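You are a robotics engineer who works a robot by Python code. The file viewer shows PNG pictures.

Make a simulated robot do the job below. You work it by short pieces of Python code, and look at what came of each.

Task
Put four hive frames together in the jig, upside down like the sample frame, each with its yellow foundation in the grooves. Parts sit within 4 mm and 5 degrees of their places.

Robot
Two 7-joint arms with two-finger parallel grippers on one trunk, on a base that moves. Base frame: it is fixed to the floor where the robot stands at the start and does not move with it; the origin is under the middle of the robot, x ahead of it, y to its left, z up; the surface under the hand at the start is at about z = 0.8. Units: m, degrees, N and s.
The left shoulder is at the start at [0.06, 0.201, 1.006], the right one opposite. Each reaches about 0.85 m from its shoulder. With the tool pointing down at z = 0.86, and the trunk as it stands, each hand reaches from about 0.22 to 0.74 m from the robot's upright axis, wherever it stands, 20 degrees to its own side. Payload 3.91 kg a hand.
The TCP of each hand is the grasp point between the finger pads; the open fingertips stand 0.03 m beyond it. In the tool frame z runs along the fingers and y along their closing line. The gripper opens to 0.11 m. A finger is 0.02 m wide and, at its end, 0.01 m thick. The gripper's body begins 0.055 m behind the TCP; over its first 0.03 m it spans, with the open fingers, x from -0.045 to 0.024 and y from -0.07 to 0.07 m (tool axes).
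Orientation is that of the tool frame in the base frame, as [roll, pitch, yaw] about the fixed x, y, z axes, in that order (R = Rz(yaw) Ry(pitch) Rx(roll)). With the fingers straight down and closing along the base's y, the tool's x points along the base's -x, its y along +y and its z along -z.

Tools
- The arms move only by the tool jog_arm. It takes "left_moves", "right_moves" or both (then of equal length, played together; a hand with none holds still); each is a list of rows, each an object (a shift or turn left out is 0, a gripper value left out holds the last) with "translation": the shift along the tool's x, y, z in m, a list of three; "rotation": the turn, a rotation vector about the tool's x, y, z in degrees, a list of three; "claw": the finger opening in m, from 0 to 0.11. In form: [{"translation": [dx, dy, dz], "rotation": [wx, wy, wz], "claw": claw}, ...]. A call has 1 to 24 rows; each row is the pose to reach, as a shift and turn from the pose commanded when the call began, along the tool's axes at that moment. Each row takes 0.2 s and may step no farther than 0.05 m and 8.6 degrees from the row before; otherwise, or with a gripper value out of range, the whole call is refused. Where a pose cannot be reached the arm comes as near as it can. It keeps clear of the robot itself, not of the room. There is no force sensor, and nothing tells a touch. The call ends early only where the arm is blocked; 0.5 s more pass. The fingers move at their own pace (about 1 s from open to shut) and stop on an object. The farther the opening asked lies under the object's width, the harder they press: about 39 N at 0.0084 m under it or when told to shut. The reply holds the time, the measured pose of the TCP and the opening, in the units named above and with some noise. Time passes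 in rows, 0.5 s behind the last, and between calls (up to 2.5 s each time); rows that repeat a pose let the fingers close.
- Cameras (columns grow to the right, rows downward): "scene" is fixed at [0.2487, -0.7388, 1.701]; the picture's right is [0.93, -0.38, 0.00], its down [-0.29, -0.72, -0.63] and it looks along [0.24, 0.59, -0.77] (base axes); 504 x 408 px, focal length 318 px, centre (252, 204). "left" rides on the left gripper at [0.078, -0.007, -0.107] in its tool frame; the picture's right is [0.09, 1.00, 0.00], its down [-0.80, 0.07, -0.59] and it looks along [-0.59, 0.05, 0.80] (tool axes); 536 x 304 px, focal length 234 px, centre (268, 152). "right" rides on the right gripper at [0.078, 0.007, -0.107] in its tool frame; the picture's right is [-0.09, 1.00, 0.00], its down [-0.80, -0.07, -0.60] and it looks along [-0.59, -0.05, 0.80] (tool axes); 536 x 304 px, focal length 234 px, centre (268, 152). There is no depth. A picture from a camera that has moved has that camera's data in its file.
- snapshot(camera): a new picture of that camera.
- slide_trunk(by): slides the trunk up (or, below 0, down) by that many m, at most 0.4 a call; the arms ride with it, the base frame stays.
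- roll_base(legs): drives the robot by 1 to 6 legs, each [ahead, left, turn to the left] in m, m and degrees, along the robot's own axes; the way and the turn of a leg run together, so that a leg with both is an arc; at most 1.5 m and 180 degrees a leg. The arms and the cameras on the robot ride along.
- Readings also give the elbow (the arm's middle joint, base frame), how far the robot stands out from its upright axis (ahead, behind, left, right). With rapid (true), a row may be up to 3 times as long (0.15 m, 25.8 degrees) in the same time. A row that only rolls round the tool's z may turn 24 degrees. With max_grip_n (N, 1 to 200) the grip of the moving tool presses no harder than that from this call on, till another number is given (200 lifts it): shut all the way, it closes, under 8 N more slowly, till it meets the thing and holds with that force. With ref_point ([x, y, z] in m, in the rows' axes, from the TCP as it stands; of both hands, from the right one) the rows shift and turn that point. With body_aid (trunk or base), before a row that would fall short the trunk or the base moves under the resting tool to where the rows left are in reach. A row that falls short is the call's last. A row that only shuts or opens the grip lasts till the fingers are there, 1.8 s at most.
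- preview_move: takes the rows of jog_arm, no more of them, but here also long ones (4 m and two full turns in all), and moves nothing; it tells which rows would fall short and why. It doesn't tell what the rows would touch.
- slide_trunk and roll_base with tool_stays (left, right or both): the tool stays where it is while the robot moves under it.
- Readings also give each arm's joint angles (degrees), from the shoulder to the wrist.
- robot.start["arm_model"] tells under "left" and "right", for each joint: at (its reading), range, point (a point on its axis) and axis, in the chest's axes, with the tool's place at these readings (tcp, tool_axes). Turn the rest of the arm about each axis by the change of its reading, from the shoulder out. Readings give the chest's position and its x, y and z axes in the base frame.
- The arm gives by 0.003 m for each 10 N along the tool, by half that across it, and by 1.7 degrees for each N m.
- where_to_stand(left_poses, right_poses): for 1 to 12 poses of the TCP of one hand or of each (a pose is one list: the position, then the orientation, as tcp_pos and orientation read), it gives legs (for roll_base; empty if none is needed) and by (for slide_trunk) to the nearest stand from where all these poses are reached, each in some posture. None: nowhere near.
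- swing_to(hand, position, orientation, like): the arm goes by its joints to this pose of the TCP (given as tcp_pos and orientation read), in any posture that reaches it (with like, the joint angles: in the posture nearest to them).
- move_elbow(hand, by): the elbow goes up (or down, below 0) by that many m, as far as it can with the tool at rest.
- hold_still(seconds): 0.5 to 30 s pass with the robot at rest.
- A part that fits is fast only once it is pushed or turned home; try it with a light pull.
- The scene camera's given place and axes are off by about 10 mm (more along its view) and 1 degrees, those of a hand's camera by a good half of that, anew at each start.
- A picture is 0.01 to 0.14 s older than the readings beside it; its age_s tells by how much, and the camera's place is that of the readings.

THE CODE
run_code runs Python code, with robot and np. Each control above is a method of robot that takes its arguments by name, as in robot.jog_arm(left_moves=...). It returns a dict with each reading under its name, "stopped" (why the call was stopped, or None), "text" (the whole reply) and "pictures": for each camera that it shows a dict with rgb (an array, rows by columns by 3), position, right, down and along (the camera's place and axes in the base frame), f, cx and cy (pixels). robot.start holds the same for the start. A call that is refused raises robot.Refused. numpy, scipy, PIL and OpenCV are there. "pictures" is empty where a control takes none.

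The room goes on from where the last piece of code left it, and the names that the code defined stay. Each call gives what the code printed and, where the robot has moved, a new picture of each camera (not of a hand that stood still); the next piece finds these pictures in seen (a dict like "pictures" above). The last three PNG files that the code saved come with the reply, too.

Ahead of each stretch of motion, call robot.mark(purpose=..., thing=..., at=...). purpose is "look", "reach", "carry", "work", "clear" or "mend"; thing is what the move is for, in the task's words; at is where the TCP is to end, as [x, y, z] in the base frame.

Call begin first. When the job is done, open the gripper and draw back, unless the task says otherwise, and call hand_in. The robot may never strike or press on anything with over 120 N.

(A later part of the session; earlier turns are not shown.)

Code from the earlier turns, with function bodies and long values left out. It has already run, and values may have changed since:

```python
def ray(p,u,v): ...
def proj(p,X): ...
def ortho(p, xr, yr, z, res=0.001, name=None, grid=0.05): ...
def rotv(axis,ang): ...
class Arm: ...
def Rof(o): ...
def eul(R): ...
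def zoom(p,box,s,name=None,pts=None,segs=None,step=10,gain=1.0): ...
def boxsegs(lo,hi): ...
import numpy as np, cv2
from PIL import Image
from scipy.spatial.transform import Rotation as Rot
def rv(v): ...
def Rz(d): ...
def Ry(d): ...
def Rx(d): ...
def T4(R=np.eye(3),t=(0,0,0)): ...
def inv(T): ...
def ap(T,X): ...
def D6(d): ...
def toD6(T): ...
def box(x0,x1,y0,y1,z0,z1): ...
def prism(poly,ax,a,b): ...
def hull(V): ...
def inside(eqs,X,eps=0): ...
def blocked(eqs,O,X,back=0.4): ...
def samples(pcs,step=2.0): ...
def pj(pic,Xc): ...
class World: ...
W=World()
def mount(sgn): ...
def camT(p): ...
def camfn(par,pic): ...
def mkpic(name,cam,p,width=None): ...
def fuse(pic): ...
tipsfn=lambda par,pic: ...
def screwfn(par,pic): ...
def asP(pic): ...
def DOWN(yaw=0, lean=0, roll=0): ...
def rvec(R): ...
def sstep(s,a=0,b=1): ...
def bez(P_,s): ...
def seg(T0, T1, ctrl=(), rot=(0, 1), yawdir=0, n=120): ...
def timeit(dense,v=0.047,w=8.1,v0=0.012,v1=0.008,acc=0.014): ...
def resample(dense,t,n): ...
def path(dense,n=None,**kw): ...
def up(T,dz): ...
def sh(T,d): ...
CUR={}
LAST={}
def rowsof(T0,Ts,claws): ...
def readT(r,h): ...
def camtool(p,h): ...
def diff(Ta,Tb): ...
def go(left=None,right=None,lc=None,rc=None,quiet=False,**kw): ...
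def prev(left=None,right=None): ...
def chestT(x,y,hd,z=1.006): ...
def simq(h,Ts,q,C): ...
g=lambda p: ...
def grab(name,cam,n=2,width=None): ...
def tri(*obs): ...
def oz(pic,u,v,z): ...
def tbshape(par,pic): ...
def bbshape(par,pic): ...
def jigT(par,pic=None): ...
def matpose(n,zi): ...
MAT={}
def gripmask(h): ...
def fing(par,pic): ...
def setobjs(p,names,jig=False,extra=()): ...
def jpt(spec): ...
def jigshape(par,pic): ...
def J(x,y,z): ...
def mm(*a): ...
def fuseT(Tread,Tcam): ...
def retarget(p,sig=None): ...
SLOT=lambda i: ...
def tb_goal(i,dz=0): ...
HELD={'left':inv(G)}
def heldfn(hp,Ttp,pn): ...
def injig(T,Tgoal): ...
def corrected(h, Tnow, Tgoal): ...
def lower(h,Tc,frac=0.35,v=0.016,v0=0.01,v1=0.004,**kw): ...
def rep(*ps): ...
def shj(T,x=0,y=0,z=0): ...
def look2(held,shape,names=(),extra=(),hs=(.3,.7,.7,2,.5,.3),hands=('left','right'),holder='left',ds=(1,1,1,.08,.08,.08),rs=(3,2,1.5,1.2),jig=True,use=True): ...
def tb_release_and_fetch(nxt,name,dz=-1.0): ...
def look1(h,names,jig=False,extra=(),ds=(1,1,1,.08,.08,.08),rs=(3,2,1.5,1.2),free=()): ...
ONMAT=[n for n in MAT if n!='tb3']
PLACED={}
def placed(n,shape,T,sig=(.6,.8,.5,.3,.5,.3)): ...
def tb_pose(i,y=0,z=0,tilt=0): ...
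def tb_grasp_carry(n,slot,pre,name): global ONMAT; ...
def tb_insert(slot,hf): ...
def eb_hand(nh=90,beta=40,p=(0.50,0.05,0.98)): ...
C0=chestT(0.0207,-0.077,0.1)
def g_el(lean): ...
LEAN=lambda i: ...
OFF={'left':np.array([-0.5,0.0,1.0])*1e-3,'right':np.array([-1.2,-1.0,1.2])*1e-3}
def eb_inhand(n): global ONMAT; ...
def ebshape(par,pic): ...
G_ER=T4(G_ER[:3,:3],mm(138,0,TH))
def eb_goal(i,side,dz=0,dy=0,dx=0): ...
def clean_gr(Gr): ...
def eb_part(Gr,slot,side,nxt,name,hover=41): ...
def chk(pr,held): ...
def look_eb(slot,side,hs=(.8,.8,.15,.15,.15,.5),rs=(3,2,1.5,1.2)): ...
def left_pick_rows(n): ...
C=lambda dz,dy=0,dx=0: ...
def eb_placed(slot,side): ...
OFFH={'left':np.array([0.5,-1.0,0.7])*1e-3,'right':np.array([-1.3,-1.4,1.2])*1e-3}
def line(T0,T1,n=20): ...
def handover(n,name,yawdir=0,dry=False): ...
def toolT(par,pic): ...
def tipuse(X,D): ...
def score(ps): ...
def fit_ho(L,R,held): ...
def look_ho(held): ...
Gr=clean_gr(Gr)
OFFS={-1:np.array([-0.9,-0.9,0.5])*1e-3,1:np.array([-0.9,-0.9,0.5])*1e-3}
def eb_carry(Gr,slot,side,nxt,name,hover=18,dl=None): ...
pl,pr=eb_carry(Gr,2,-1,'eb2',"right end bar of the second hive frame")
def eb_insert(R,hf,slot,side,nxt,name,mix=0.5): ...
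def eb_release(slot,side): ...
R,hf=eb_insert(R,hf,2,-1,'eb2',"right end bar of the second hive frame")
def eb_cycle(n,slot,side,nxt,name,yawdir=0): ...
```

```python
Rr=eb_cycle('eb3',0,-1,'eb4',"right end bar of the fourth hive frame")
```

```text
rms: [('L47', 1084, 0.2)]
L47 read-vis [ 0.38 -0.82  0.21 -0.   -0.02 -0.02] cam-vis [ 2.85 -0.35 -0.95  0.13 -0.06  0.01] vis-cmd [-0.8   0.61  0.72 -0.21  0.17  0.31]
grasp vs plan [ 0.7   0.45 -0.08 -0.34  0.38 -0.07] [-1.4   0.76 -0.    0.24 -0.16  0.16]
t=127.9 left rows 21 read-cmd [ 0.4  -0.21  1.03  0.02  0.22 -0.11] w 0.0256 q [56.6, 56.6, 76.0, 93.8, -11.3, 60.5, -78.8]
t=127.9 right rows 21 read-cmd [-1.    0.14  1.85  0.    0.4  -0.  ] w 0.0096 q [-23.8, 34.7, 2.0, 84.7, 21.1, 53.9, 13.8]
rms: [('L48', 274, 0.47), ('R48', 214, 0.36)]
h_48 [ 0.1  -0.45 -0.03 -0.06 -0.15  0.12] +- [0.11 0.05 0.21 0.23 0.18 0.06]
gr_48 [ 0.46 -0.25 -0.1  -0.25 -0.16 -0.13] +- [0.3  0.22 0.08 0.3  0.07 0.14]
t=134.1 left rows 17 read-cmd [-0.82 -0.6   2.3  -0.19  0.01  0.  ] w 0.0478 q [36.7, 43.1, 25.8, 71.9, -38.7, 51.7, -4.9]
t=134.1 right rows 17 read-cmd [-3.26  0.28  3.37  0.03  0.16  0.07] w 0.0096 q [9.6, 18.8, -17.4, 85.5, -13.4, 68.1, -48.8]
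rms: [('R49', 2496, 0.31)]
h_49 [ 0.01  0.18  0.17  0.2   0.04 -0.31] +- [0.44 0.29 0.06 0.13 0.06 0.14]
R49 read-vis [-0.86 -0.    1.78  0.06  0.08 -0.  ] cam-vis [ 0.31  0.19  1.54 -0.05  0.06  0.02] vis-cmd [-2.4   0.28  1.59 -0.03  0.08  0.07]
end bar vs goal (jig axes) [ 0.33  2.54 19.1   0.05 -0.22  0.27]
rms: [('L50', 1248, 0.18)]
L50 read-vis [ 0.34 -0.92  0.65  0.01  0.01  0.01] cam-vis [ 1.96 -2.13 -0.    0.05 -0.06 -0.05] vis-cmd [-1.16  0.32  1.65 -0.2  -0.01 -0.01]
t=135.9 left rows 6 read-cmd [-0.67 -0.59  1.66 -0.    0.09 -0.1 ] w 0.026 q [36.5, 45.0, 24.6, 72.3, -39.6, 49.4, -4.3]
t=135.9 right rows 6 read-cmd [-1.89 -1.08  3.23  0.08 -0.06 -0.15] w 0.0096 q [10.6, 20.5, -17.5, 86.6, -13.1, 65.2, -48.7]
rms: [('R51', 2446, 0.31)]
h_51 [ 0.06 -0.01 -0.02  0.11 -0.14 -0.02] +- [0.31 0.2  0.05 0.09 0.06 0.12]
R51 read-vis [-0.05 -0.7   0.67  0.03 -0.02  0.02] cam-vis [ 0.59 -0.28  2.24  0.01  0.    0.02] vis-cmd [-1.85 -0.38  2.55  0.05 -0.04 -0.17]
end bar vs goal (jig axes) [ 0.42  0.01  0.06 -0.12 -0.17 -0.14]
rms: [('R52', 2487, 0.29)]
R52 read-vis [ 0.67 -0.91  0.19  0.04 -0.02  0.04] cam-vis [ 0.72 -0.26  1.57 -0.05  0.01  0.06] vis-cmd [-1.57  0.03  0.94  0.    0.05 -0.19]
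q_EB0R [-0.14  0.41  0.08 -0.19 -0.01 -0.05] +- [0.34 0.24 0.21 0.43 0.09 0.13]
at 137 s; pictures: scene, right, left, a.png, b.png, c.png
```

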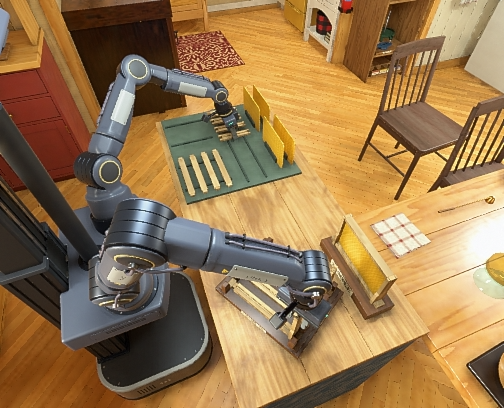

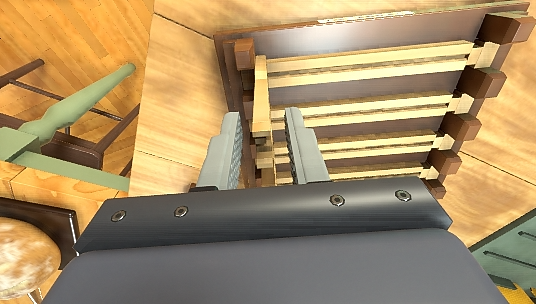

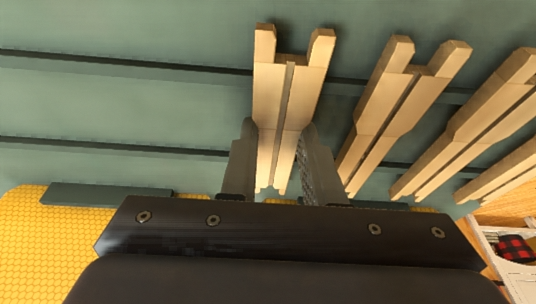

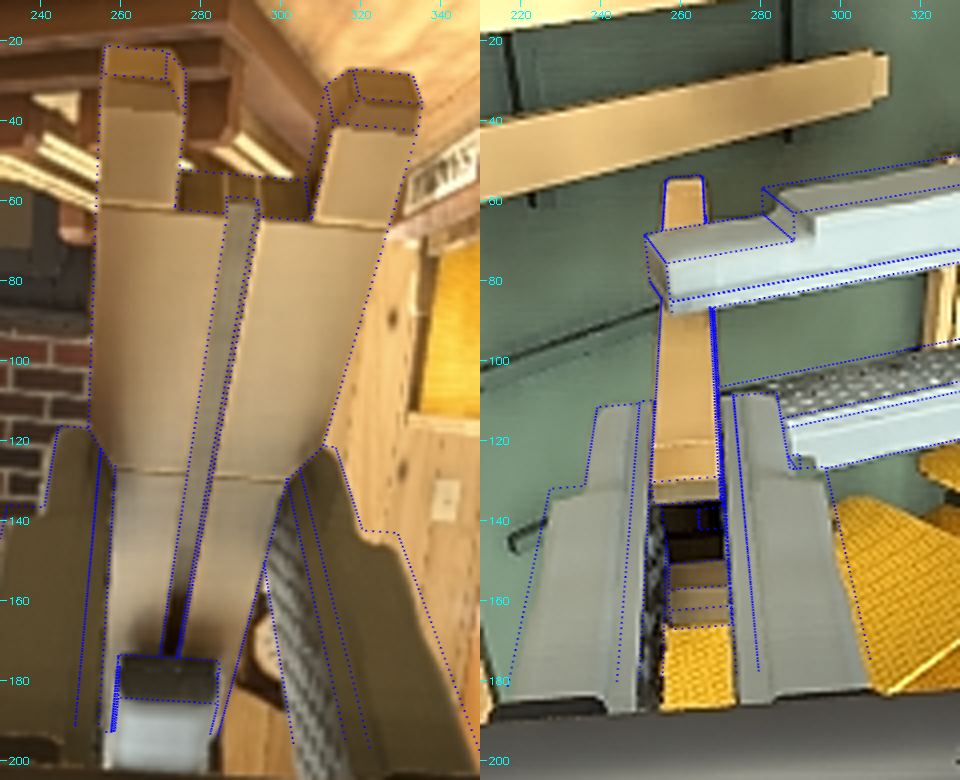

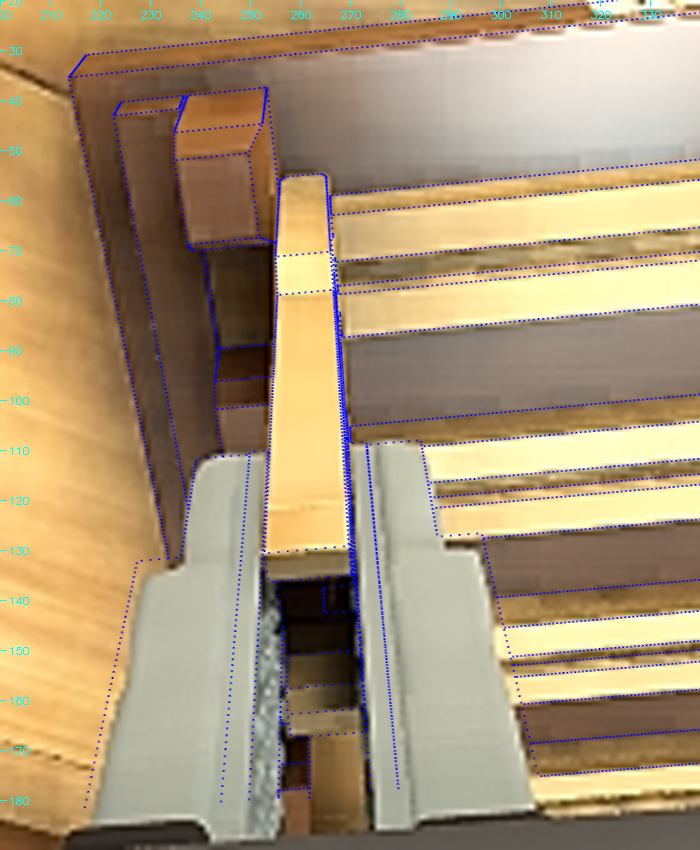

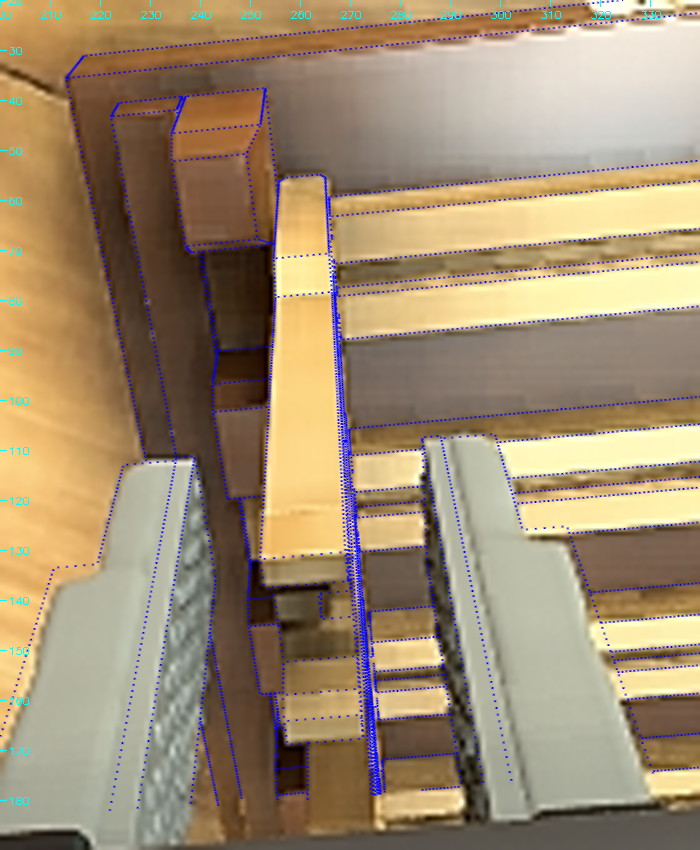

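```python
def seg(T0,T1,ctrl=(),rot=(0,1),yawdir=0,n=120,tilt=None,tiltlast=False):
    dR=T1[:3,:3]@T0[:3,:3].T; q=Rot.from_matrix(dR).as_quat(); y=np.degrees(2*np.arctan2(q[2],q[3])); y=(y+180)%360-180
    if yawdir and y*yawdir<0: y+=360*yawdir
    pts=[T0[:3,3],*ctrl,T1[:3,3]]; tl=tilt or rot
    if tiltlast:
        rest=rvec(dR@Rz(-y)); return [T4(rv(rest*sstep(s,*tl))@Rz(y*sstep(s,*rot))@T0[:3,:3],bez(pts,s)) for s in np.linspace(0,1,n)]
    rest=rvec(Rz(-y)@dR)
    return [T4(Rz(y*sstep(s,*rot))@rv(rest*sstep(s,*tl))@T0[:3,:3],bez(pts,s)) for s in np.linspace(0,1,n)]
def eb_carry(Gr,slot,side,nxt,name,hover=18,dl=None,opened=False):
    HELD['right']=inv(Gr)
    robot.mark(purpose="carry",thing=name,at=(eb_goal(slot,side)@Gr)[:3,3].tolist())
    if not opened: go([CUR['left']],lc=[0.048],quiet=True)
    Th=sh(eb_goal(slot,side,44,-side*0.5)@Gr,-OFFS[side]); Te=sh(eb_goal(slot,side,hover,-side*0.3)@Gr,-OFFS[side]); a=CUR['right'][:3,3]; b=Th[:3,3]
    jy=jigT(W.par)[:3,1]
    dr=seg(CUR['right'],Th,[a+[0,-0.09,0.02],b+jy*0.04+[0,0,0.06],b+[0,0,0.03]],rot=(0.04,0.92),tilt=(0.04,0.65),yawdir=-1)
    if hover<43: dr=dr+line(Th,Te)[1:]
    if nxt is not None:
        i=int(nxt[2]); Tp=up(sh(MAT[nxt][1](W.par)@g_el(LEAN(i)),-OFF['left']),0.02); c=CUR['left']
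        dl=seg(c,Tp,[c[:3,3]-0.07*c[:3,2],Tp[:3,3]+[-0.02,0,0.08]],rot=(0.1,0.95))
    kw=dict(w=8.5,v=0.049,v0=0.02,v1=0.004,acc=0.010)
    pr=path(dr,**kw); pl=path(dl,min(len(pr)-2,20))
    return pl,pr
Gr,L,R=handover('eb4',"left end bar of the fourth hive frame")
d=diff(Gr,G_ER); assert np.abs(d[:3]).max()<4,d
OFFS[1]=np.array([-1.3,-0.3,1.0])*1e-3
pl,pr=eb_carry(Gr,0,1,'eb5',"left end bar of the fourth hive frame",hover=44)
print(len(pr)); chk(pr,HELD['right']); prev(pl+[pl[-1]]*(len(pr)-len(pl)),pr)
qs,e=simq('right',pr,np.radians(LAST['r']['right_joint angles']),C0); print(qs[::4].round(),qs[-1].round())
```

```text
rms: [('L53', 1068, 0.2)]
L53 read-vis [ 0.12 -1.45 -0.07  0.07 -0.01 -0.08] cam-vis [ 2.08 -1.85 -0.9   0.14 -0.05 -0.08] vis-cmd [-0.69  0.66  1.83 -0.07  0.09 -0.03]
grasp vs plan [ 0.54  0.45 -0.78 -0.37  0.3  -0.04] [ 0.    0.14  0.43  0.49 -0.2   0.02]
t=141.8 left rows 21 read-cmd [ 0.3   0.02  1.8  -0.    0.22  0.2 ] w 0.026 q [56.7, 56.3, 75.9, 94.1, -10.9, 60.2, -78.9]
t=141.8 right rows 21 read-cmd [-1.8   1.84  0.65  0.    0.2  -0.3 ] w 0.0096 q [-25.0, 34.5, 0.6, 85.0, 22.1, 53.7, 13.5]
rms: [('L54', 310, 0.68), ('R54', 208, 0.34)]
h_54 [ 0.01 -0.48 -0.05 -0.11  0.39  0.4 ] +- [0.1  0.05 0.21 0.23 0.17 0.05]
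gr_54 [ 0.29 -0.83  0.18  0.11 -0.33 -0.37] +- [0.28 0.21 0.09 0.32 0.07 0.12]
23
[212. 364. 109.] [164. 294. 218.]
[179. 308. 106.] [125. 260. 223.]
[140. 258. 101.] [ 87. 232. 226.]
[ 97. 216.  97.] [ 53. 208. 227.]
[ 53. 184.  92.] [ 22. 186. 227.]
[ 12. 161.  88.] [ -5. 167. 225.]
[-23. 145.  84.] [-29. 149. 221.]
[-49. 133.  78.] [-49. 133. 216.]
[-65. 119.  71.] [-64. 119. 208.]
[-73. 109.  61.] [-73. 109. 199.]
[-76. 105.  52.] [-76. 104. 189.]
every row is in reach
[[-24.  32.  -0.  87.  22.  54.  13.]
 [-36.  16. -15. 102.   5.  49.  46.]
 [-47.   8. -25. 107. -15.  58.  87.]
 [-48.   5. -29. 108. -20.  70. 115.]
 [-45.   2. -34. 110. -20.  74. 141.]
 [-43.   0. -37. 113. -21.  71. 164.]] [-42.   1. -38. 114. -21.  68. 166.]
at 143 s; pictures: scene, right, left
```

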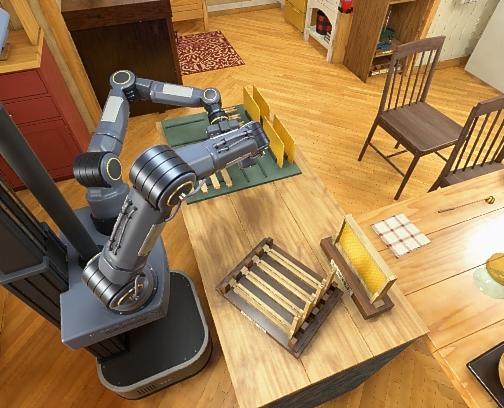

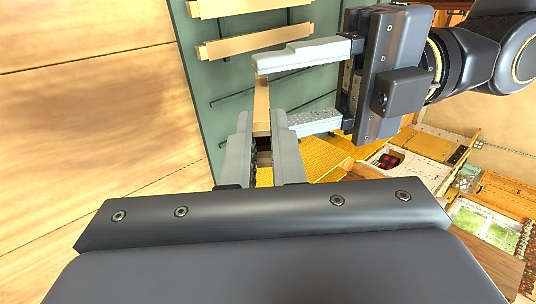

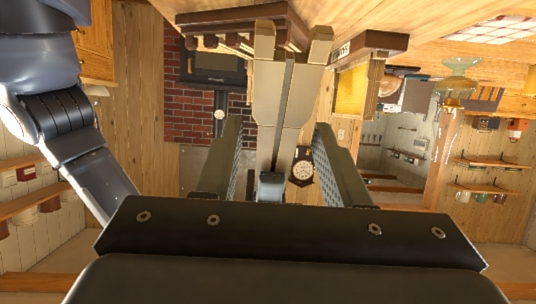

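```python
r=go(pl,pr)
R,hf=look_eb(0,1)
W.draw(R,None,3,'a.png');W.draw(R,(200,20,340,190),6,'b.png');
```

```text
t=148.2 left rows 23 read-cmd [ 0.06 -1.62  1.7   0.    0.1  -0.06] w 0.0478 q [41.7, 46.9, 28.5, 61.6, -37.6, 56.9, -14.0]
t=148.2 right rows 23 read-cmd [-0.96  0.03  1.23 -0.15  0.07 -0.03] w 0.0095 q [-37.0, 0.6, -32.1, 114.2, -21.4, 68.9, 166.3]
rms: [('R55', 1403, 0.29)]
h_55 [-0.09 -0.01 -0.1   0.05  0.16  0.08] +- [0.45 0.3  0.07 0.14 0.06 0.16]
R55 read-vis [-0.69 -0.78 -1.32  0.07  0.06  0.06] cam-vis [-2.3  -0.37  1.27  0.09  0.16  0.03] vis-cmd [-0.27  0.81  2.55 -0.21  0.01 -0.09]
end bar vs goal (jig axes) [ 1.34 -0.66 45.47 -0.34  0.03 -0.04]
at 148 s; pictures: scene, right, left, a.png, b.png
```

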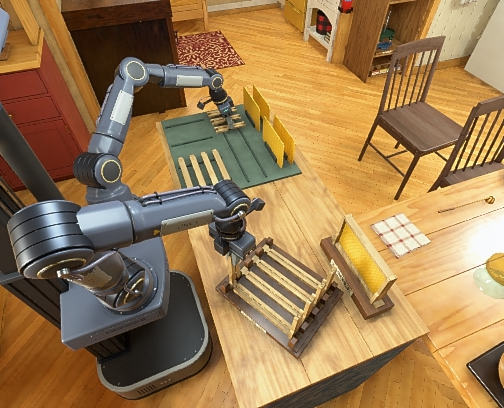

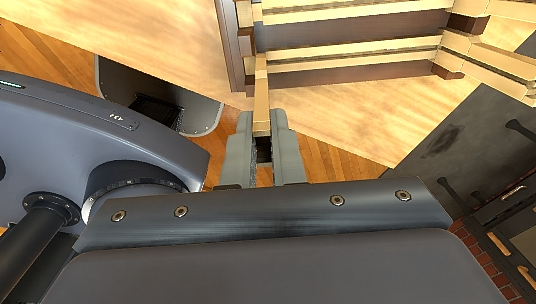

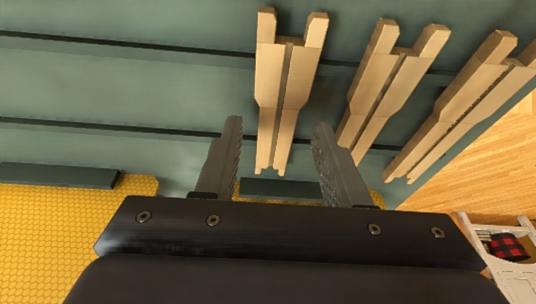

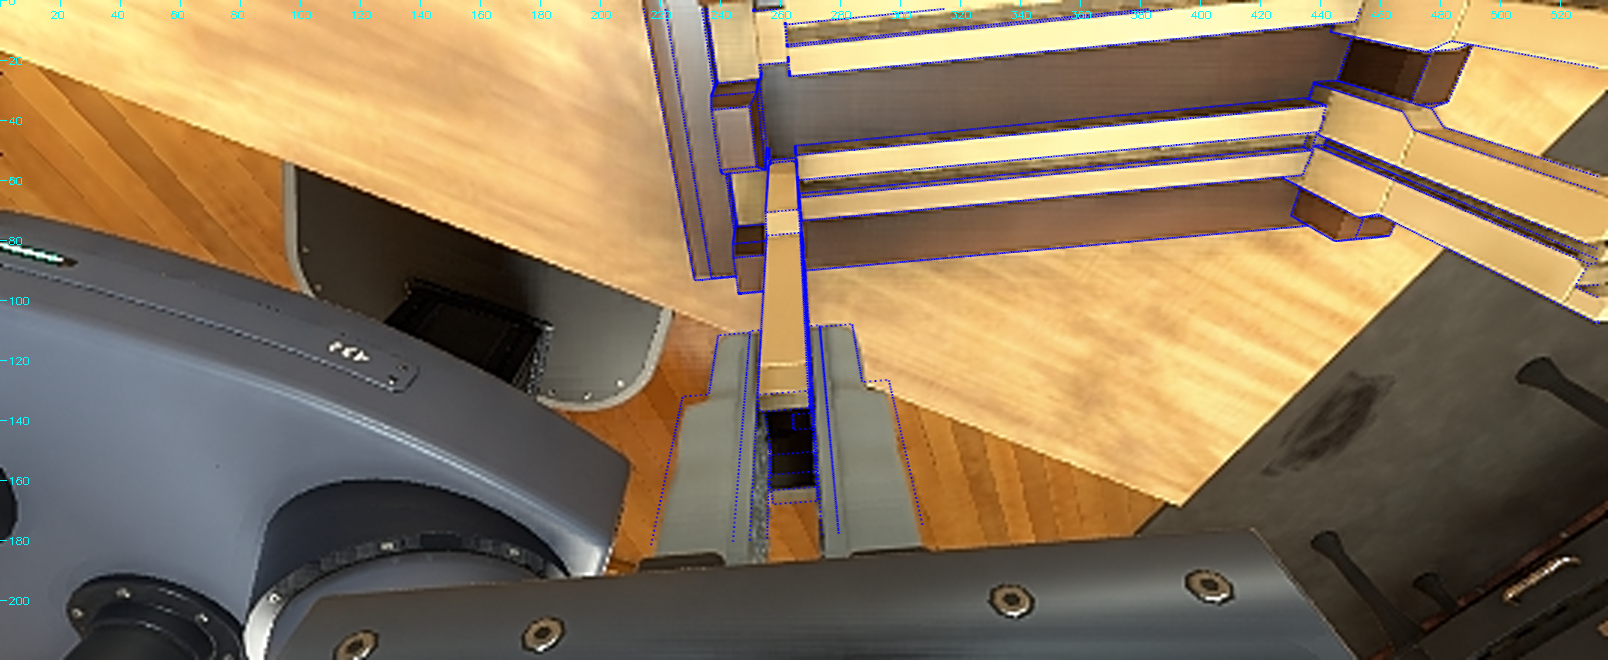

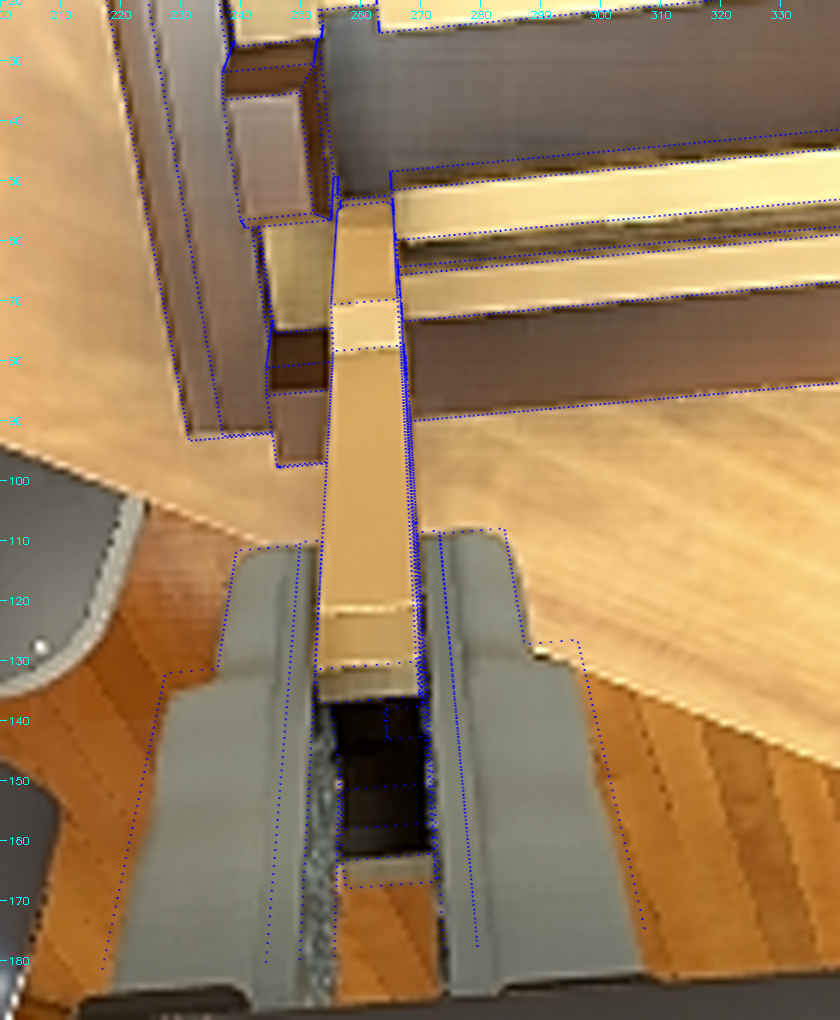

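```python
def refit_tb(R,slot):
    n='q_TB%d'%slot; W.prior[n][0][:]=[W.par[n][0],W.par[n][1],0.1,0,0,W.par[n][5]]; W.prior[n][1][:]=[.4,.5,.2,.03,.1,.15]
    W.fit([R],['d_'+R['name'],n],rs=(1.5,1.2),thr=6,show=False); W.show([n])
refit_tb(R,0)
Tn=hf(W.par); HELD['right']=inv(toolT(W.par,R))@Tn
C=lambda dz,dy=0,dx=0:corrected('right',Tn,eb_goal(0,1,dz,dy,dx))
r=go(None,[C(40,.2),C(31,.2),C(23,.2),C(19,.2),C(18,.2)])
R,hf=look_eb(0,1,hs=(.2,.2,.1,.1,.1,.3)); refit_tb(R,0)
e=injig(hf(W.par),eb_goal(0,1)); assert np.abs(e[:2]).max()<3.5 and 14.5<e[2]<22,e
OFFS[1]=toolT(W.par,R)[:3,3]-CUR['right'][:3,3]; print(OFFS[1])
R,hf=eb_insert(R,hf,0,1,'eb5',"left end bar of the fourth hive frame")
Rr=eb_release(0,1)
```

```text
q_TB0 [-0.25  0.7  -0.02 -0.    0.02 -0.  ] +- [0.08 0.22 0.19 0.03 0.1  0.05]
t=149.5 right rows 5 read-cmd [-3.22 -0.1   0.16 -0.11 -0.32  0.01] w 0.0095 q [-34.9, 2.7, -33.4, 117.6, -20.8, 62.4, 164.5]
rms: [('R56', 1302, 0.29)]
h_56 [ 0.01  0.05 -0.06 -0.01 -0.02 -0.1 ] +- [0.16 0.12 0.05 0.1  0.06 0.11]
R56 read-vis [-3.05  0.47 -0.56  0.04 -0.03  0.01] cam-vis [-2.62  0.91  1.03  0.06  0.09  0.07] vis-cmd [-0.17 -0.57  0.72 -0.15 -0.29  0.  ]
end bar vs goal (jig axes) [-0.03 -1.11 16.12 -0.06 -0.2   0.07]
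q_TB0 [-0.28  0.55  0.04  0.    0.04 -0.01] +- [0.08 0.3  0.19 0.03 0.1  0.04]
[-0.0001 -0.0006  0.0007]
rms: [('L57', 1023, 0.2)]
L57 read-vis [ 0.67 -2.01  0.89  0.17 -0.   -0.03] cam-vis [ 2.33 -3.05  0.04  0.12 -0.06 -0.03] vis-cmd [-0.71  0.28  1.01 -0.16  0.1  -0.03]
t=151.3 left rows 6 read-cmd [-1.05 -1.54  1.61  0.02 -0.01 -0.03] w 0.0259 q [42.0, 48.2, 27.6, 62.9, -38.2, 54.0, -13.6]
t=151.3 right rows 6 read-cmd [-0.39 -0.26  1.63  0.1   0.01  0.09] w 0.0095 q [-33.7, 5.1, -34.0, 118.9, -19.8, 59.0, 163.3]
rms: [('R58', 1227, 0.25)]
h_58 [-0.1   0.05 -0.06 -0.   -0.04  0.02] +- [0.31 0.2  0.06 0.1  0.07 0.14]
R58 read-vis [-1.31  0.58  0.28  0.08 -0.14  0.01] cam-vis [-1.53 -0.11  0.96  0.04 -0.06  0.02] vis-cmd [ 0.91 -0.84  1.34  0.02  0.15  0.07]
end bar vs goal (jig axes) [ 0.07  0.29 -0.92  0.39  0.29  0.07]
rms: [('R59', 1343, 0.27)]
R59 read-vis [-1.37  0.6   0.25  0.08 -0.11  0.  ] cam-vis [-1.5  -0.08  1.02  0.04 -0.06  0.02] vis-cmd [ 0.57 -0.77  0.88 -0.03  0.21  0.08]
q_EB0L [-0.06 -0.22 -0.02  0.49  0.13 -0.24] +- [0.34 0.26 0.24 0.3  0.12 0.16]
at 153 s; pictures: scene, right, left, b.png, c.png
```

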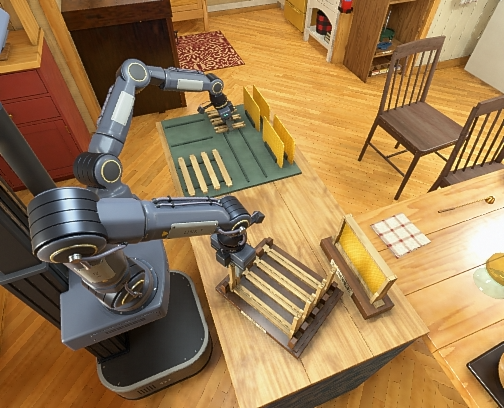

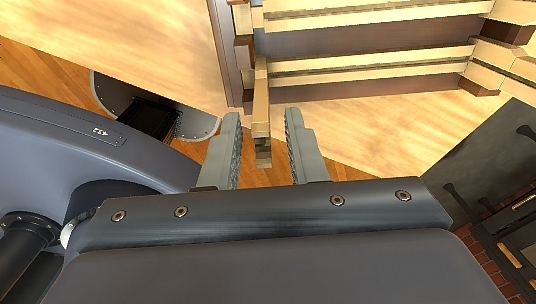

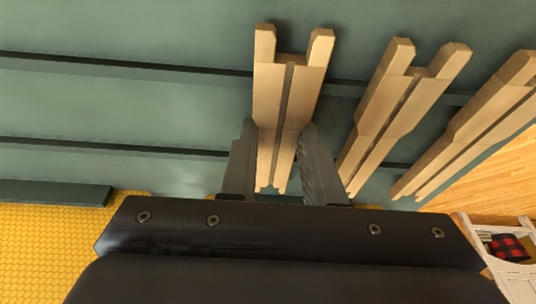

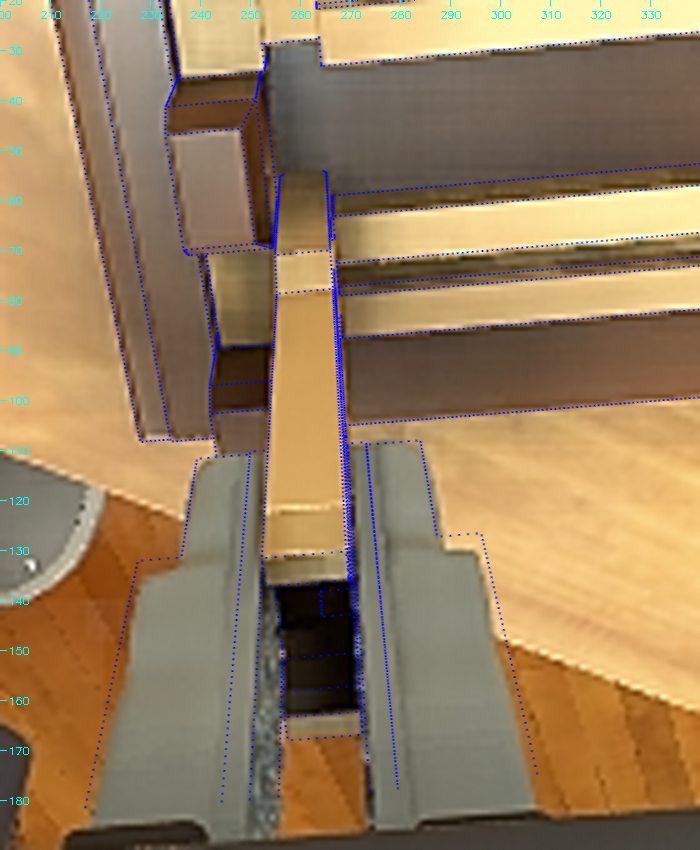

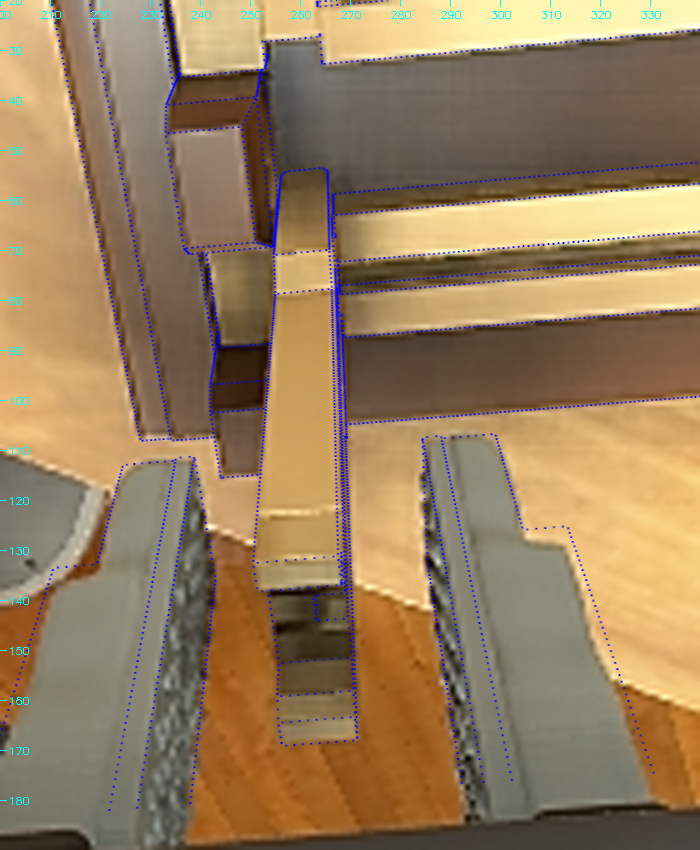

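```python
def handover(n,name,yawdir=0,dry=False):
    G,p=eb_inhand(n) if n in ONMAT else (inv(HELD['left']),None)
    G=T4(G[:3,:3],G[:3,3]*[1,0,1]); HELD['left']=inv(G)
    assert 0.024<LAST['r']['left_width']<0.028
    H=eb_hand(90,40+(LEAN(int(n[2]))-15)*0.5,(0.50,0.04,0.98))
    TL=sh(H@G,-OFFH['left']); Tf=sh(H@G_ER,-OFFH['right']); Lx=H[:3,0]; TR=sh(Tf,0.042*Lx)
    a=CUR['left'][:3,3]; dl=seg(CUR['left'],TL,[a+[-0.01,0,0.13]],rot=(0.15,1))
    c=CUR['right']; c1=T4(Rz(7)@c[:3,:3],c[:3,3]+[0,0,0.036])
    dr=line(c,c1)+seg(c1,TR,[c1[:3,3]+[0,0,0.04],TR[:3,3]+0.06*Lx],rot=(0.0,1.0),tilt=(0.15,0.97),yawdir=1,tiltlast=True)[1:]+line(TR,Tf)[1:]
    kw=dict(w=8.5,v=0.049,v0=0.02,v1=0.005,acc=0.013)
    nl=len(path(dl,acc=0.01,v1=0.005)); nr=max(len(path(dr,**kw)),nl+4)
    pr=path(dr,nr,**kw); pl=path(dl,max(nl,nr-5),acc=0.01,v1=0.005)
    if dry:
        print(nl,nr); prev(pl+[pl[-1]]*(nr-len(pl)),pr); return pl,pr
    robot.mark(purpose="carry",thing=name+", to the right hand",at=TL[:3,3].tolist())
    if nr<24: go(pl,pr+[Tf],rc=[None]*len(pr)+[0.0])
    else: go(pl,pr,quiet=True); go(None,[Tf],rc=[0.0])
    L,R,hf,Gr=look_ho(HELD['left'])
    assert 0.008<LAST['r']['right_width']<0.011
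    return clean_gr(Gr),L,R
pl,pr=handover('eb5',"left end bar of the third hive frame",dry=True)
for i in range(len(pr)-8,len(pr)):
    B=pl[min(i,len(pl)-1)]@HELD['left']; print((ap(inv(B)@pr[i],mm(0,0,30))*1e3).round(),diff(inv(B)@pr[i],G_ER)[3:].round())
Ji=inv(jigT(W.par))
for T in pr[:8]: print((ap(Ji@T,mm(0,0,30))*1e3).round())
```

```text
rms: [('L60', 842, 0.18)]
L60 read-vis [ 0.31 -1.16  0.04  0.13  0.04  0.05] cam-vis [ 1.95 -0.96  0.55  0.12 -0.01  0.01] vis-cmd [-1.36 -0.39  1.58 -0.11 -0.04 -0.08]
grasp vs plan [ 0.17 -0.44  0.12  0.32  0.05  0.5 ] [-0.69  0.22 -0.06 -0.25 -0.19 -0.55]
17 22
every row is in reach
[233. -44. -70.] [-39. -12.  -6.]
[207. -24. -44.] [-30.  -9.  -3.]
[188. -12. -23.] [-21.  -6.  -1.]
[175.  -5.  -9.] [-13.  -3.  -0.]
[161.   0.   2.] [-5. -1. -0.]
[143.   2.   5.] [-0. -0. -0.]
[119.   2.   5.] [-0. -0. -0.]
[107.   2.   5.] [-0. -0. -0.]
[-77. 105. 128.]
[-75. 106. 148.]
[-66. 112. 159.]
[-54. 121. 168.]
[-40. 132. 176.]
[-25. 143. 183.]
[ -9. 155. 190.]
[  7. 167. 197.]
at 153 s; pictures: scene
```

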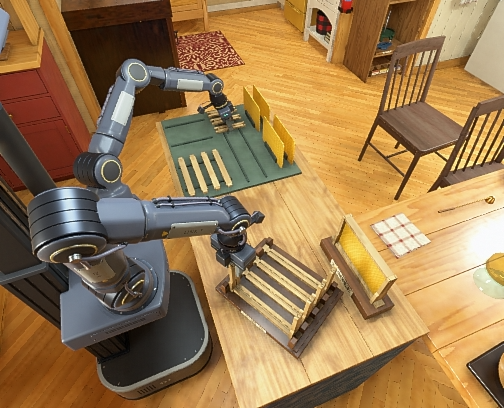

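```python
def handover(n,name,yawdir=0):
    G,p=eb_inhand(n) if n in ONMAT else (inv(HELD['left']),None)
    G=T4(G[:3,:3],G[:3,3]*[1,0,1]); HELD['left']=inv(G)
    assert 0.024<LAST['r']['left_width']<0.028
    H=eb_hand(90,40+(LEAN(int(n[2]))-15)*0.5,(0.50,0.04,0.98))
    TL=sh(H@G,-OFFH['left']); Tf=sh(H@G_ER,-OFFH['right']); Lx=H[:3,0]; TR=sh(Tf,0.042*Lx)
    a=CUR['left'][:3,3]; dl=seg(CUR['left'],TL,[a+[-0.01,0,0.13]],rot=(0.15,1))
    c=CUR['right']; c1=T4(Rz(7)@c[:3,:3],c[:3,3]+[0,0,0.036])
    dr=line(c,c1)+seg(c1,TR,[c1[:3,3]+[0,0,0.04],TR[:3,3]+0.06*Lx],rot=(0.0,1.0),tilt=(0.15,0.97),yawdir=1,tiltlast=True)[1:]+line(TR,Tf)[1:]
    kw=dict(w=8.5,v=0.049,v0=0.02,v1=0.004,acc=0.010)
    nl=len(path(dl,acc=0.012,v1=0.005)); nr=max(len(path(dr,**kw)),nl+4)
    pr=path(dr,nr,**kw); pl=path(dl,max(nl,nr-5),acc=0.012,v1=0.005); assert nr<=24,nr
    robot.mark(purpose="carry",thing=name+", to the right hand",at=TL[:3,3].tolist())
    if nr<24: go(pl,pr+[Tf],rc=[None]*len(pr)+[0.0])
    else: go(pl,pr,quiet=True); go(None,[Tf],rc=[0.0])
    L,R,hf,Gr=look_ho(HELD['left'])
    assert 0.008<LAST['r']['right_width']<0.011
    return clean_gr(Gr),L,R
def eb_cycle(n,slot,side,nxt,name,dl=None):
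    Gr,L,R=handover(n,name)
    d=diff(Gr,G_ER); assert np.abs(d[:3]).max()<4,d
    Image.fromarray(np.hstack([W.draw(L,(230,10,350,205),4),W.draw(R,(210,10,330,205),4)])).save('a.png')
    pl,pr=eb_carry(Gr,slot,side,nxt,name,hover=19,dl=dl() if dl else None); print(len(pr))
    if len(pr)>24: pl,pr=eb_carry(Gr,slot,side,nxt,name,hover=30,opened=True,dl=dl() if dl else None); print(len(pr))
    chk(pr[-8:],HELD['right']); go(pl,pr)
    R,hf=look_eb(slot,side); refit_tb(R,slot); e=injig(hf(W.par),eb_goal(slot,side)); assert np.abs(e[:2]).max()<3.5 and 14.5<e[2]<34,e
    R,hf=eb_insert(R,hf,slot,side,nxt,name)
    return eb_release(slot,side)
OFFS[1]=np.array([0,-0.5,1.0])*1e-3
Rr=eb_cycle('eb5',1,1,'eb6',"left end bar of the third hive frame")
```

```text
t=158.7 left rows 24 read-cmd [ 1.   -1.4   1.71 -0.05 -0.06  0.26] w 0.0259 q [57.1, 55.7, 75.7, 94.9, -10.1, 58.8, -79.3]
t=158.7 right rows 24 read-cmd [-0.2  -0.66  1.05 -0.1   0.2   0.2 ] w 0.0096 q [-25.3, 34.8, -0.2, 84.3, 22.4, 54.6, 12.7]
rms: [('L61', 278, 0.48), ('R61', 215, 0.37)]
h_61 [ 0.29 -0.74 -0.4   0.03 -0.35  0.58] +- [0.11 0.05 0.21 0.22 0.16 0.06]
gr_61 [-1.2   0.95 -0.06 -0.59 -0.14 -0.16] +- [0.26 0.2  0.07 0.26 0.07 0.12]
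23
[-13. 125.  73.] [-14. 124. 210.]
[-22. 112.  63.] [-23. 111. 199.]
[-25. 104.  46.] [-27. 104. 182.]
[-25. 104.  18.] [-27. 104. 154.]
t=165.0 left rows 23 read-cmd [-1.06 -2.22  0.09  0.18 -0.11  0.03] w 0.0478 q [51.0, 47.3, 32.0, 60.4, -32.0, 47.6, -25.4]
t=165.0 right rows 23 read-cmd [-1.74 -1.32  1.73 -0.29  0.12  0.04] w 0.0096 q [-45.6, 13.9, -45.5, 109.9, -11.9, 61.2, 159.4]
rms: [('R62', 1980, 0.28)]
h_62 [-0.46  0.43 -0.12  0.07  0.13  0.05] +- [0.44 0.3  0.07 0.14 0.06 0.14]
R62 read-vis [-1.01 -0.29  1.05  0.04  0.02 -0.18] cam-vis [-1.92 -0.13  2.26  0.12  0.04 -0.09] vis-cmd [-0.73 -1.03  0.68 -0.33  0.1   0.22]
end bar vs goal (jig axes) [-1.8  -1.18 18.22 -0.37  0.19  0.29]
q_TB1 [-0.35  0.62  0.11  0.    0.03  0.03] +- [0.07 0.28 0.19 0.03 0.1  0.04]
rms: [('L63', 703, 0.25)]
L63 read-vis [ 0.89 -1.56  1.05  0.11 -0.04 -0.  ] cam-vis [ 2.23 -0.65 -0.45  0.03  0.02 -0.01] vis-cmd [-1.95 -0.66 -0.96  0.07 -0.07  0.04]
t=166.8 left rows 6 read-cmd [-1.41 -2.98  0.54  0.07 -0.17  0.08] w 0.0256 q [50.9, 49.2, 31.3, 60.0, -32.3, 46.1, -25.6]
t=166.8 right rows 6 read-cmd [-1.32 -1.18  2.6  -0.44  0.05  0.11] w 0.0096 q [-43.7, 16.2, -45.2, 111.5, -10.2, 57.4, 158.3]
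rms: [('R64', 1877, 0.25)]
h_64 [-0.19  0.15 -0.05  0.02 -0.06  0.07] +- [0.32 0.2  0.06 0.1  0.07 0.15]
R64 read-vis [-1.18 -0.8   0.62  0.2  -0.04  0.02] cam-vis [-1.56  0.04  2.83  0.21 -0.01 -0.09] vis-cmd [-0.14 -0.38  1.98 -0.64  0.1   0.09]
end bar vs goal (jig axes) [ 0.11 -0.24 -0.54 -0.22  0.05 -0.12]
rms: [('R65', 2034, 0.28)]
R65 read-vis [-1.92 -0.12  0.08  0.23 -0.04 -0.07] cam-vis [-1.97 -0.31  0.52  0.19 -0.06 -0.03] vis-cmd [-0.2  -0.56 -0.38 -0.23  0.1   0.08]
q_EB1L [-0.26 -0.13 -0.18 -0.13 -0.01 -0.17] +- [0.34 0.25 0.23 0.31 0.11 0.15]
at 168 s; pictures: scene, right, left, a.png, b.png, c.png
```

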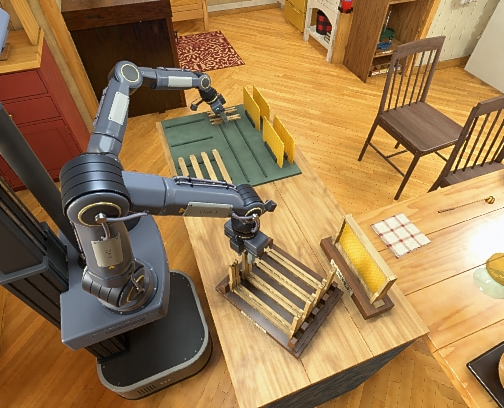

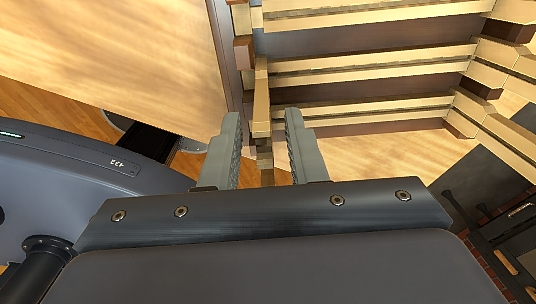

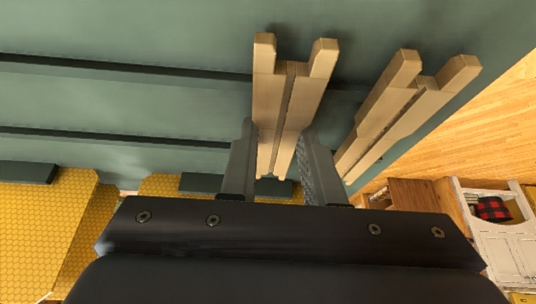

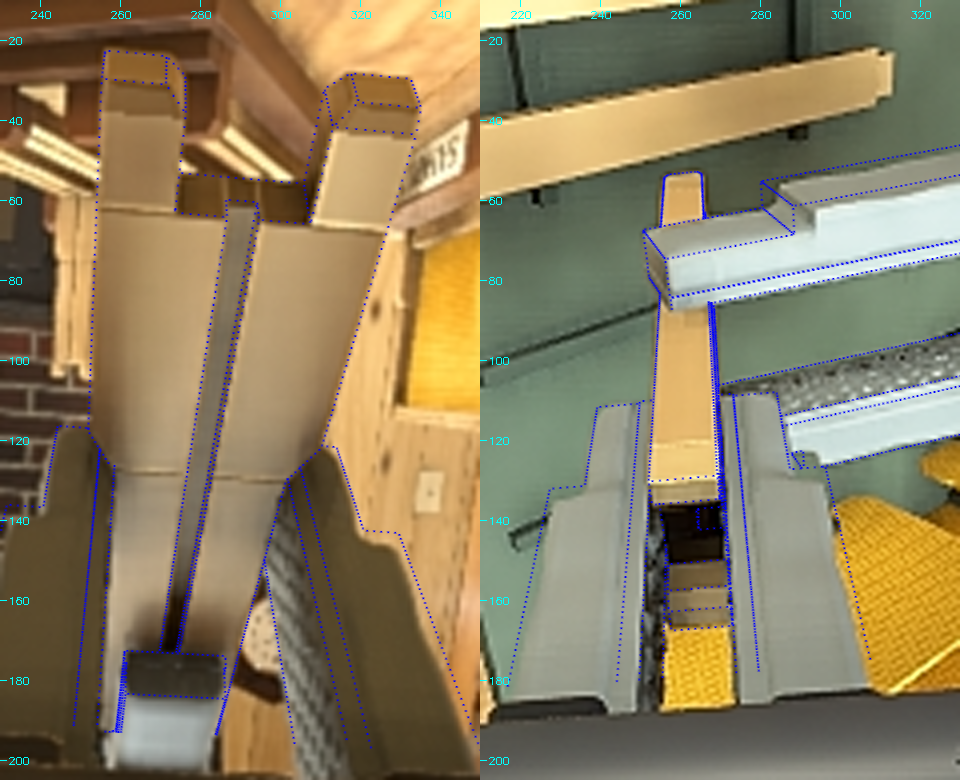

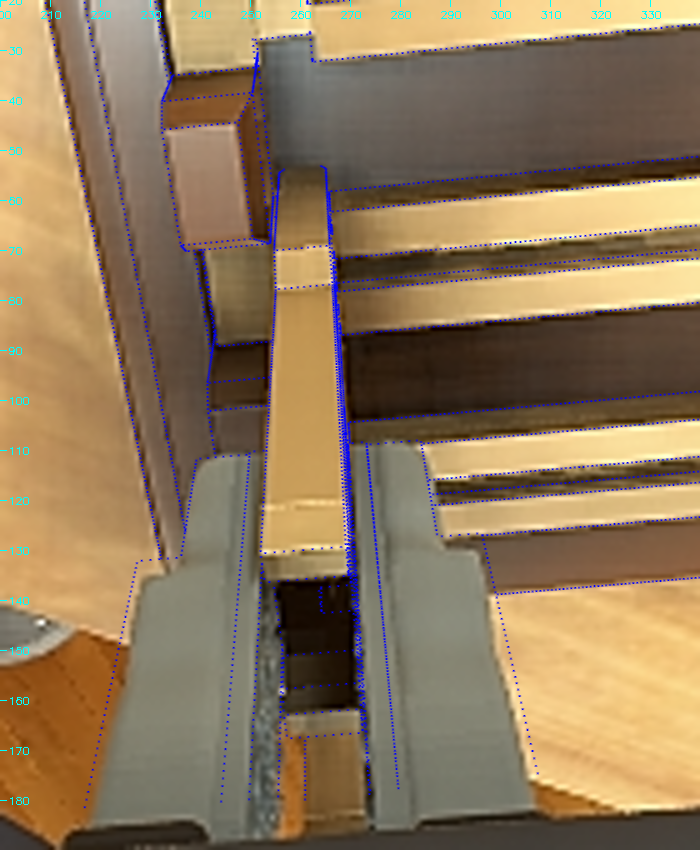

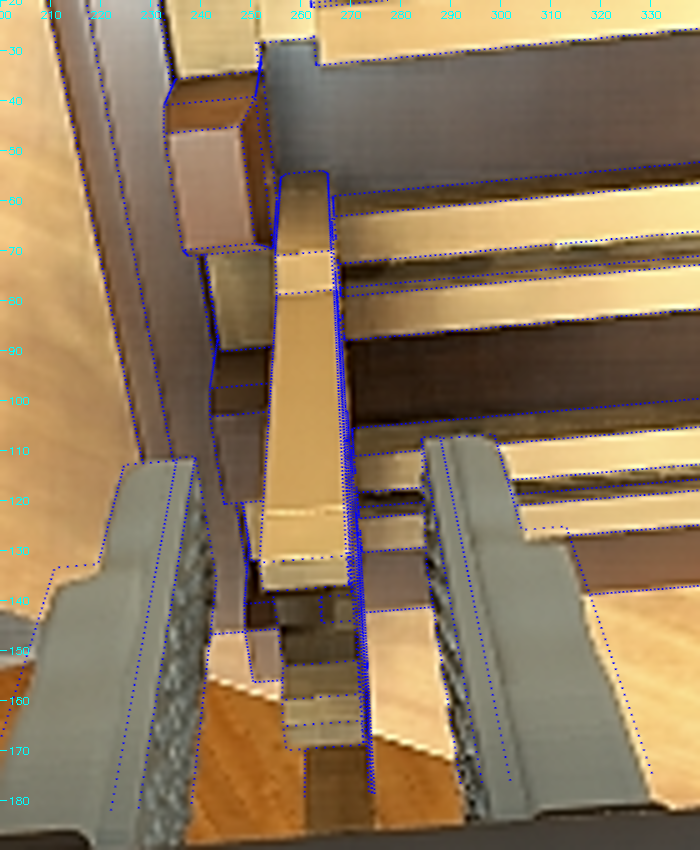

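```python
_eb_hand=eb_hand
def eb_hand(nh=90,beta=40,p=(0.50,0.05,0.98)): return _eb_hand(nh,40,p)
OFFS[1]=np.array([-0.4,-0.7,0.6])*1e-3
Rr=eb_cycle('eb6',2,1,'eb7',"left end bar of the second hive frame")
```

```text
rms: [('L66', 582, 0.3)]
L66 read-vis [ 0.47 -1.88  0.56  0.03  0.03  0.04] cam-vis [ 2.8  -1.83  0.73 -0.03 -0.12 -0.08] vis-cmd [-1.78 -1.4  -0.02  0.04  0.01  0.05]
grasp vs plan [ 1.76 -2.95  0.61  0.83  0.19  1.7 ] [-1.4   3.53 -0.15 -0.86 -0.11 -1.69]
t=173.5 left rows 24 read-cmd [ 0.2  -1.47 -0.18  0.08  0.05  0.18] w 0.0256 q [60.6, 62.7, 77.5, 95.8, -6.6, 57.0, -83.5]
t=173.5 right rows 24 read-cmd [-0.6  -1.96  1.95 -0.1   0.1   0.2 ] w 0.0097 q [-26.6, 34.4, -2.5, 84.8, 24.1, 54.8, 11.5]
rms: [('L67', 282, 0.57), ('R67', 235, 0.41)]
h_67 [ 0.19 -1.42 -0.43  0.19 -0.78  1.31] +- [0.14 0.06 0.17 0.2  0.13 0.06]
gr_67 [ 1.72 -1.89 -0.12 -0.4   0.02 -1.35] +- [0.26 0.21 0.08 0.26 0.07 0.13]
23
[ 36. 124.  74.] [ 37. 125. 213.]
[ 30. 112.  63.] [ 31. 112. 203.]
[ 27. 105.  46.] [ 29. 105. 185.]
[ 27. 105.  18.] [ 29. 105. 158.]
t=179.4 left rows 23 read-cmd [-1.59  0.11  0.69  0.    0.1  -0.07] w 0.0479 q [52.3, 54.5, 34.4, 42.8, -30.8, 57.2, -35.1]
t=179.4 right rows 23 read-cmd [-1.4  -2.05 -0.1  -0.16  0.08 -0.09] w 0.0094 q [-48.8, 27.6, -53.0, 99.3, 1.1, 64.1, 151.7]
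rms: [('R68', 2829, 0.29)]
h_68 [-0.27  0.21  0.12  0.14 -0.06 -0.08] +- [0.48 0.33 0.06 0.13 0.06 0.17]
R68 read-vis [-1.94 -0.43 -0.2   0.15 -0.03 -0.02] cam-vis [-1.69  0.2   2.41  0.17 -0.06  0.06] vis-cmd [ 0.53 -1.62  0.1  -0.31  0.11 -0.07]
end bar vs goal (jig axes) [-0.55 -2.08 18.24 -0.17  0.32  0.07]
q_TB2 [-0.47  0.21  0.15  0.    0.04  0.02] +- [0.08 0.32 0.19 0.03 0.1  0.04]
rms: [('L69', 424, 0.29)]
L69 read-vis [ 0.63 -0.23  1.17  0.    0.02 -0.07] cam-vis [ 1.96 -1.31 -0.65  0.05 -0.03 -0.01] vis-cmd [-2.22  0.35 -0.48  0.    0.08 -0.  ]
t=181.4 left rows 6 read-cmd [-1.21 -1.04  0.61 -0.08  0.19 -0.01] w 0.0261 q [52.2, 56.3, 33.9, 42.6, -30.9, 55.7, -35.4]
t=181.4 right rows 6 read-cmd [ 0.64 -1.76  2.95 -0.1   0.25 -0.01] w 0.0094 q [-47.2, 29.1, -52.1, 100.9, 2.4, 61.0, 150.7]
rms: [('R70', 2786, 0.28)]
h_70 [-0.03  0.04 -0.02  0.07 -0.02 -0.07] +- [0.33 0.22 0.06 0.1  0.05 0.15]
R70 read-vis [-0.38 -0.75  0.12  0.27  0.07 -0.14] cam-vis [-2.26 -1.24  1.71  0.06 -0.04  0.06] vis-cmd [ 1.01 -1.01  2.83 -0.36  0.18  0.12]
end bar vs goal (jig axes) [ 0.53 -0.26  0.98  0.    0.16  0.27]
rms: [('R71', 2926, 0.29)]
R71 read-vis [-1.37 -0.85  0.54  0.18  0.   -0.13] cam-vis [-3.4   0.16  1.78  0.14 -0.02  0.06] vis-cmd [ 0.71 -1.21  0.   -0.41  0.29  0.11]
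q_EB2L [-0.19 -0.28 -0.25  0.26  0.03 -0.07] +- [0.34 0.27 0.23 0.36 0.11 0.15]
at 182 s; pictures: scene, right, left, a.png, b.png, c.png
```

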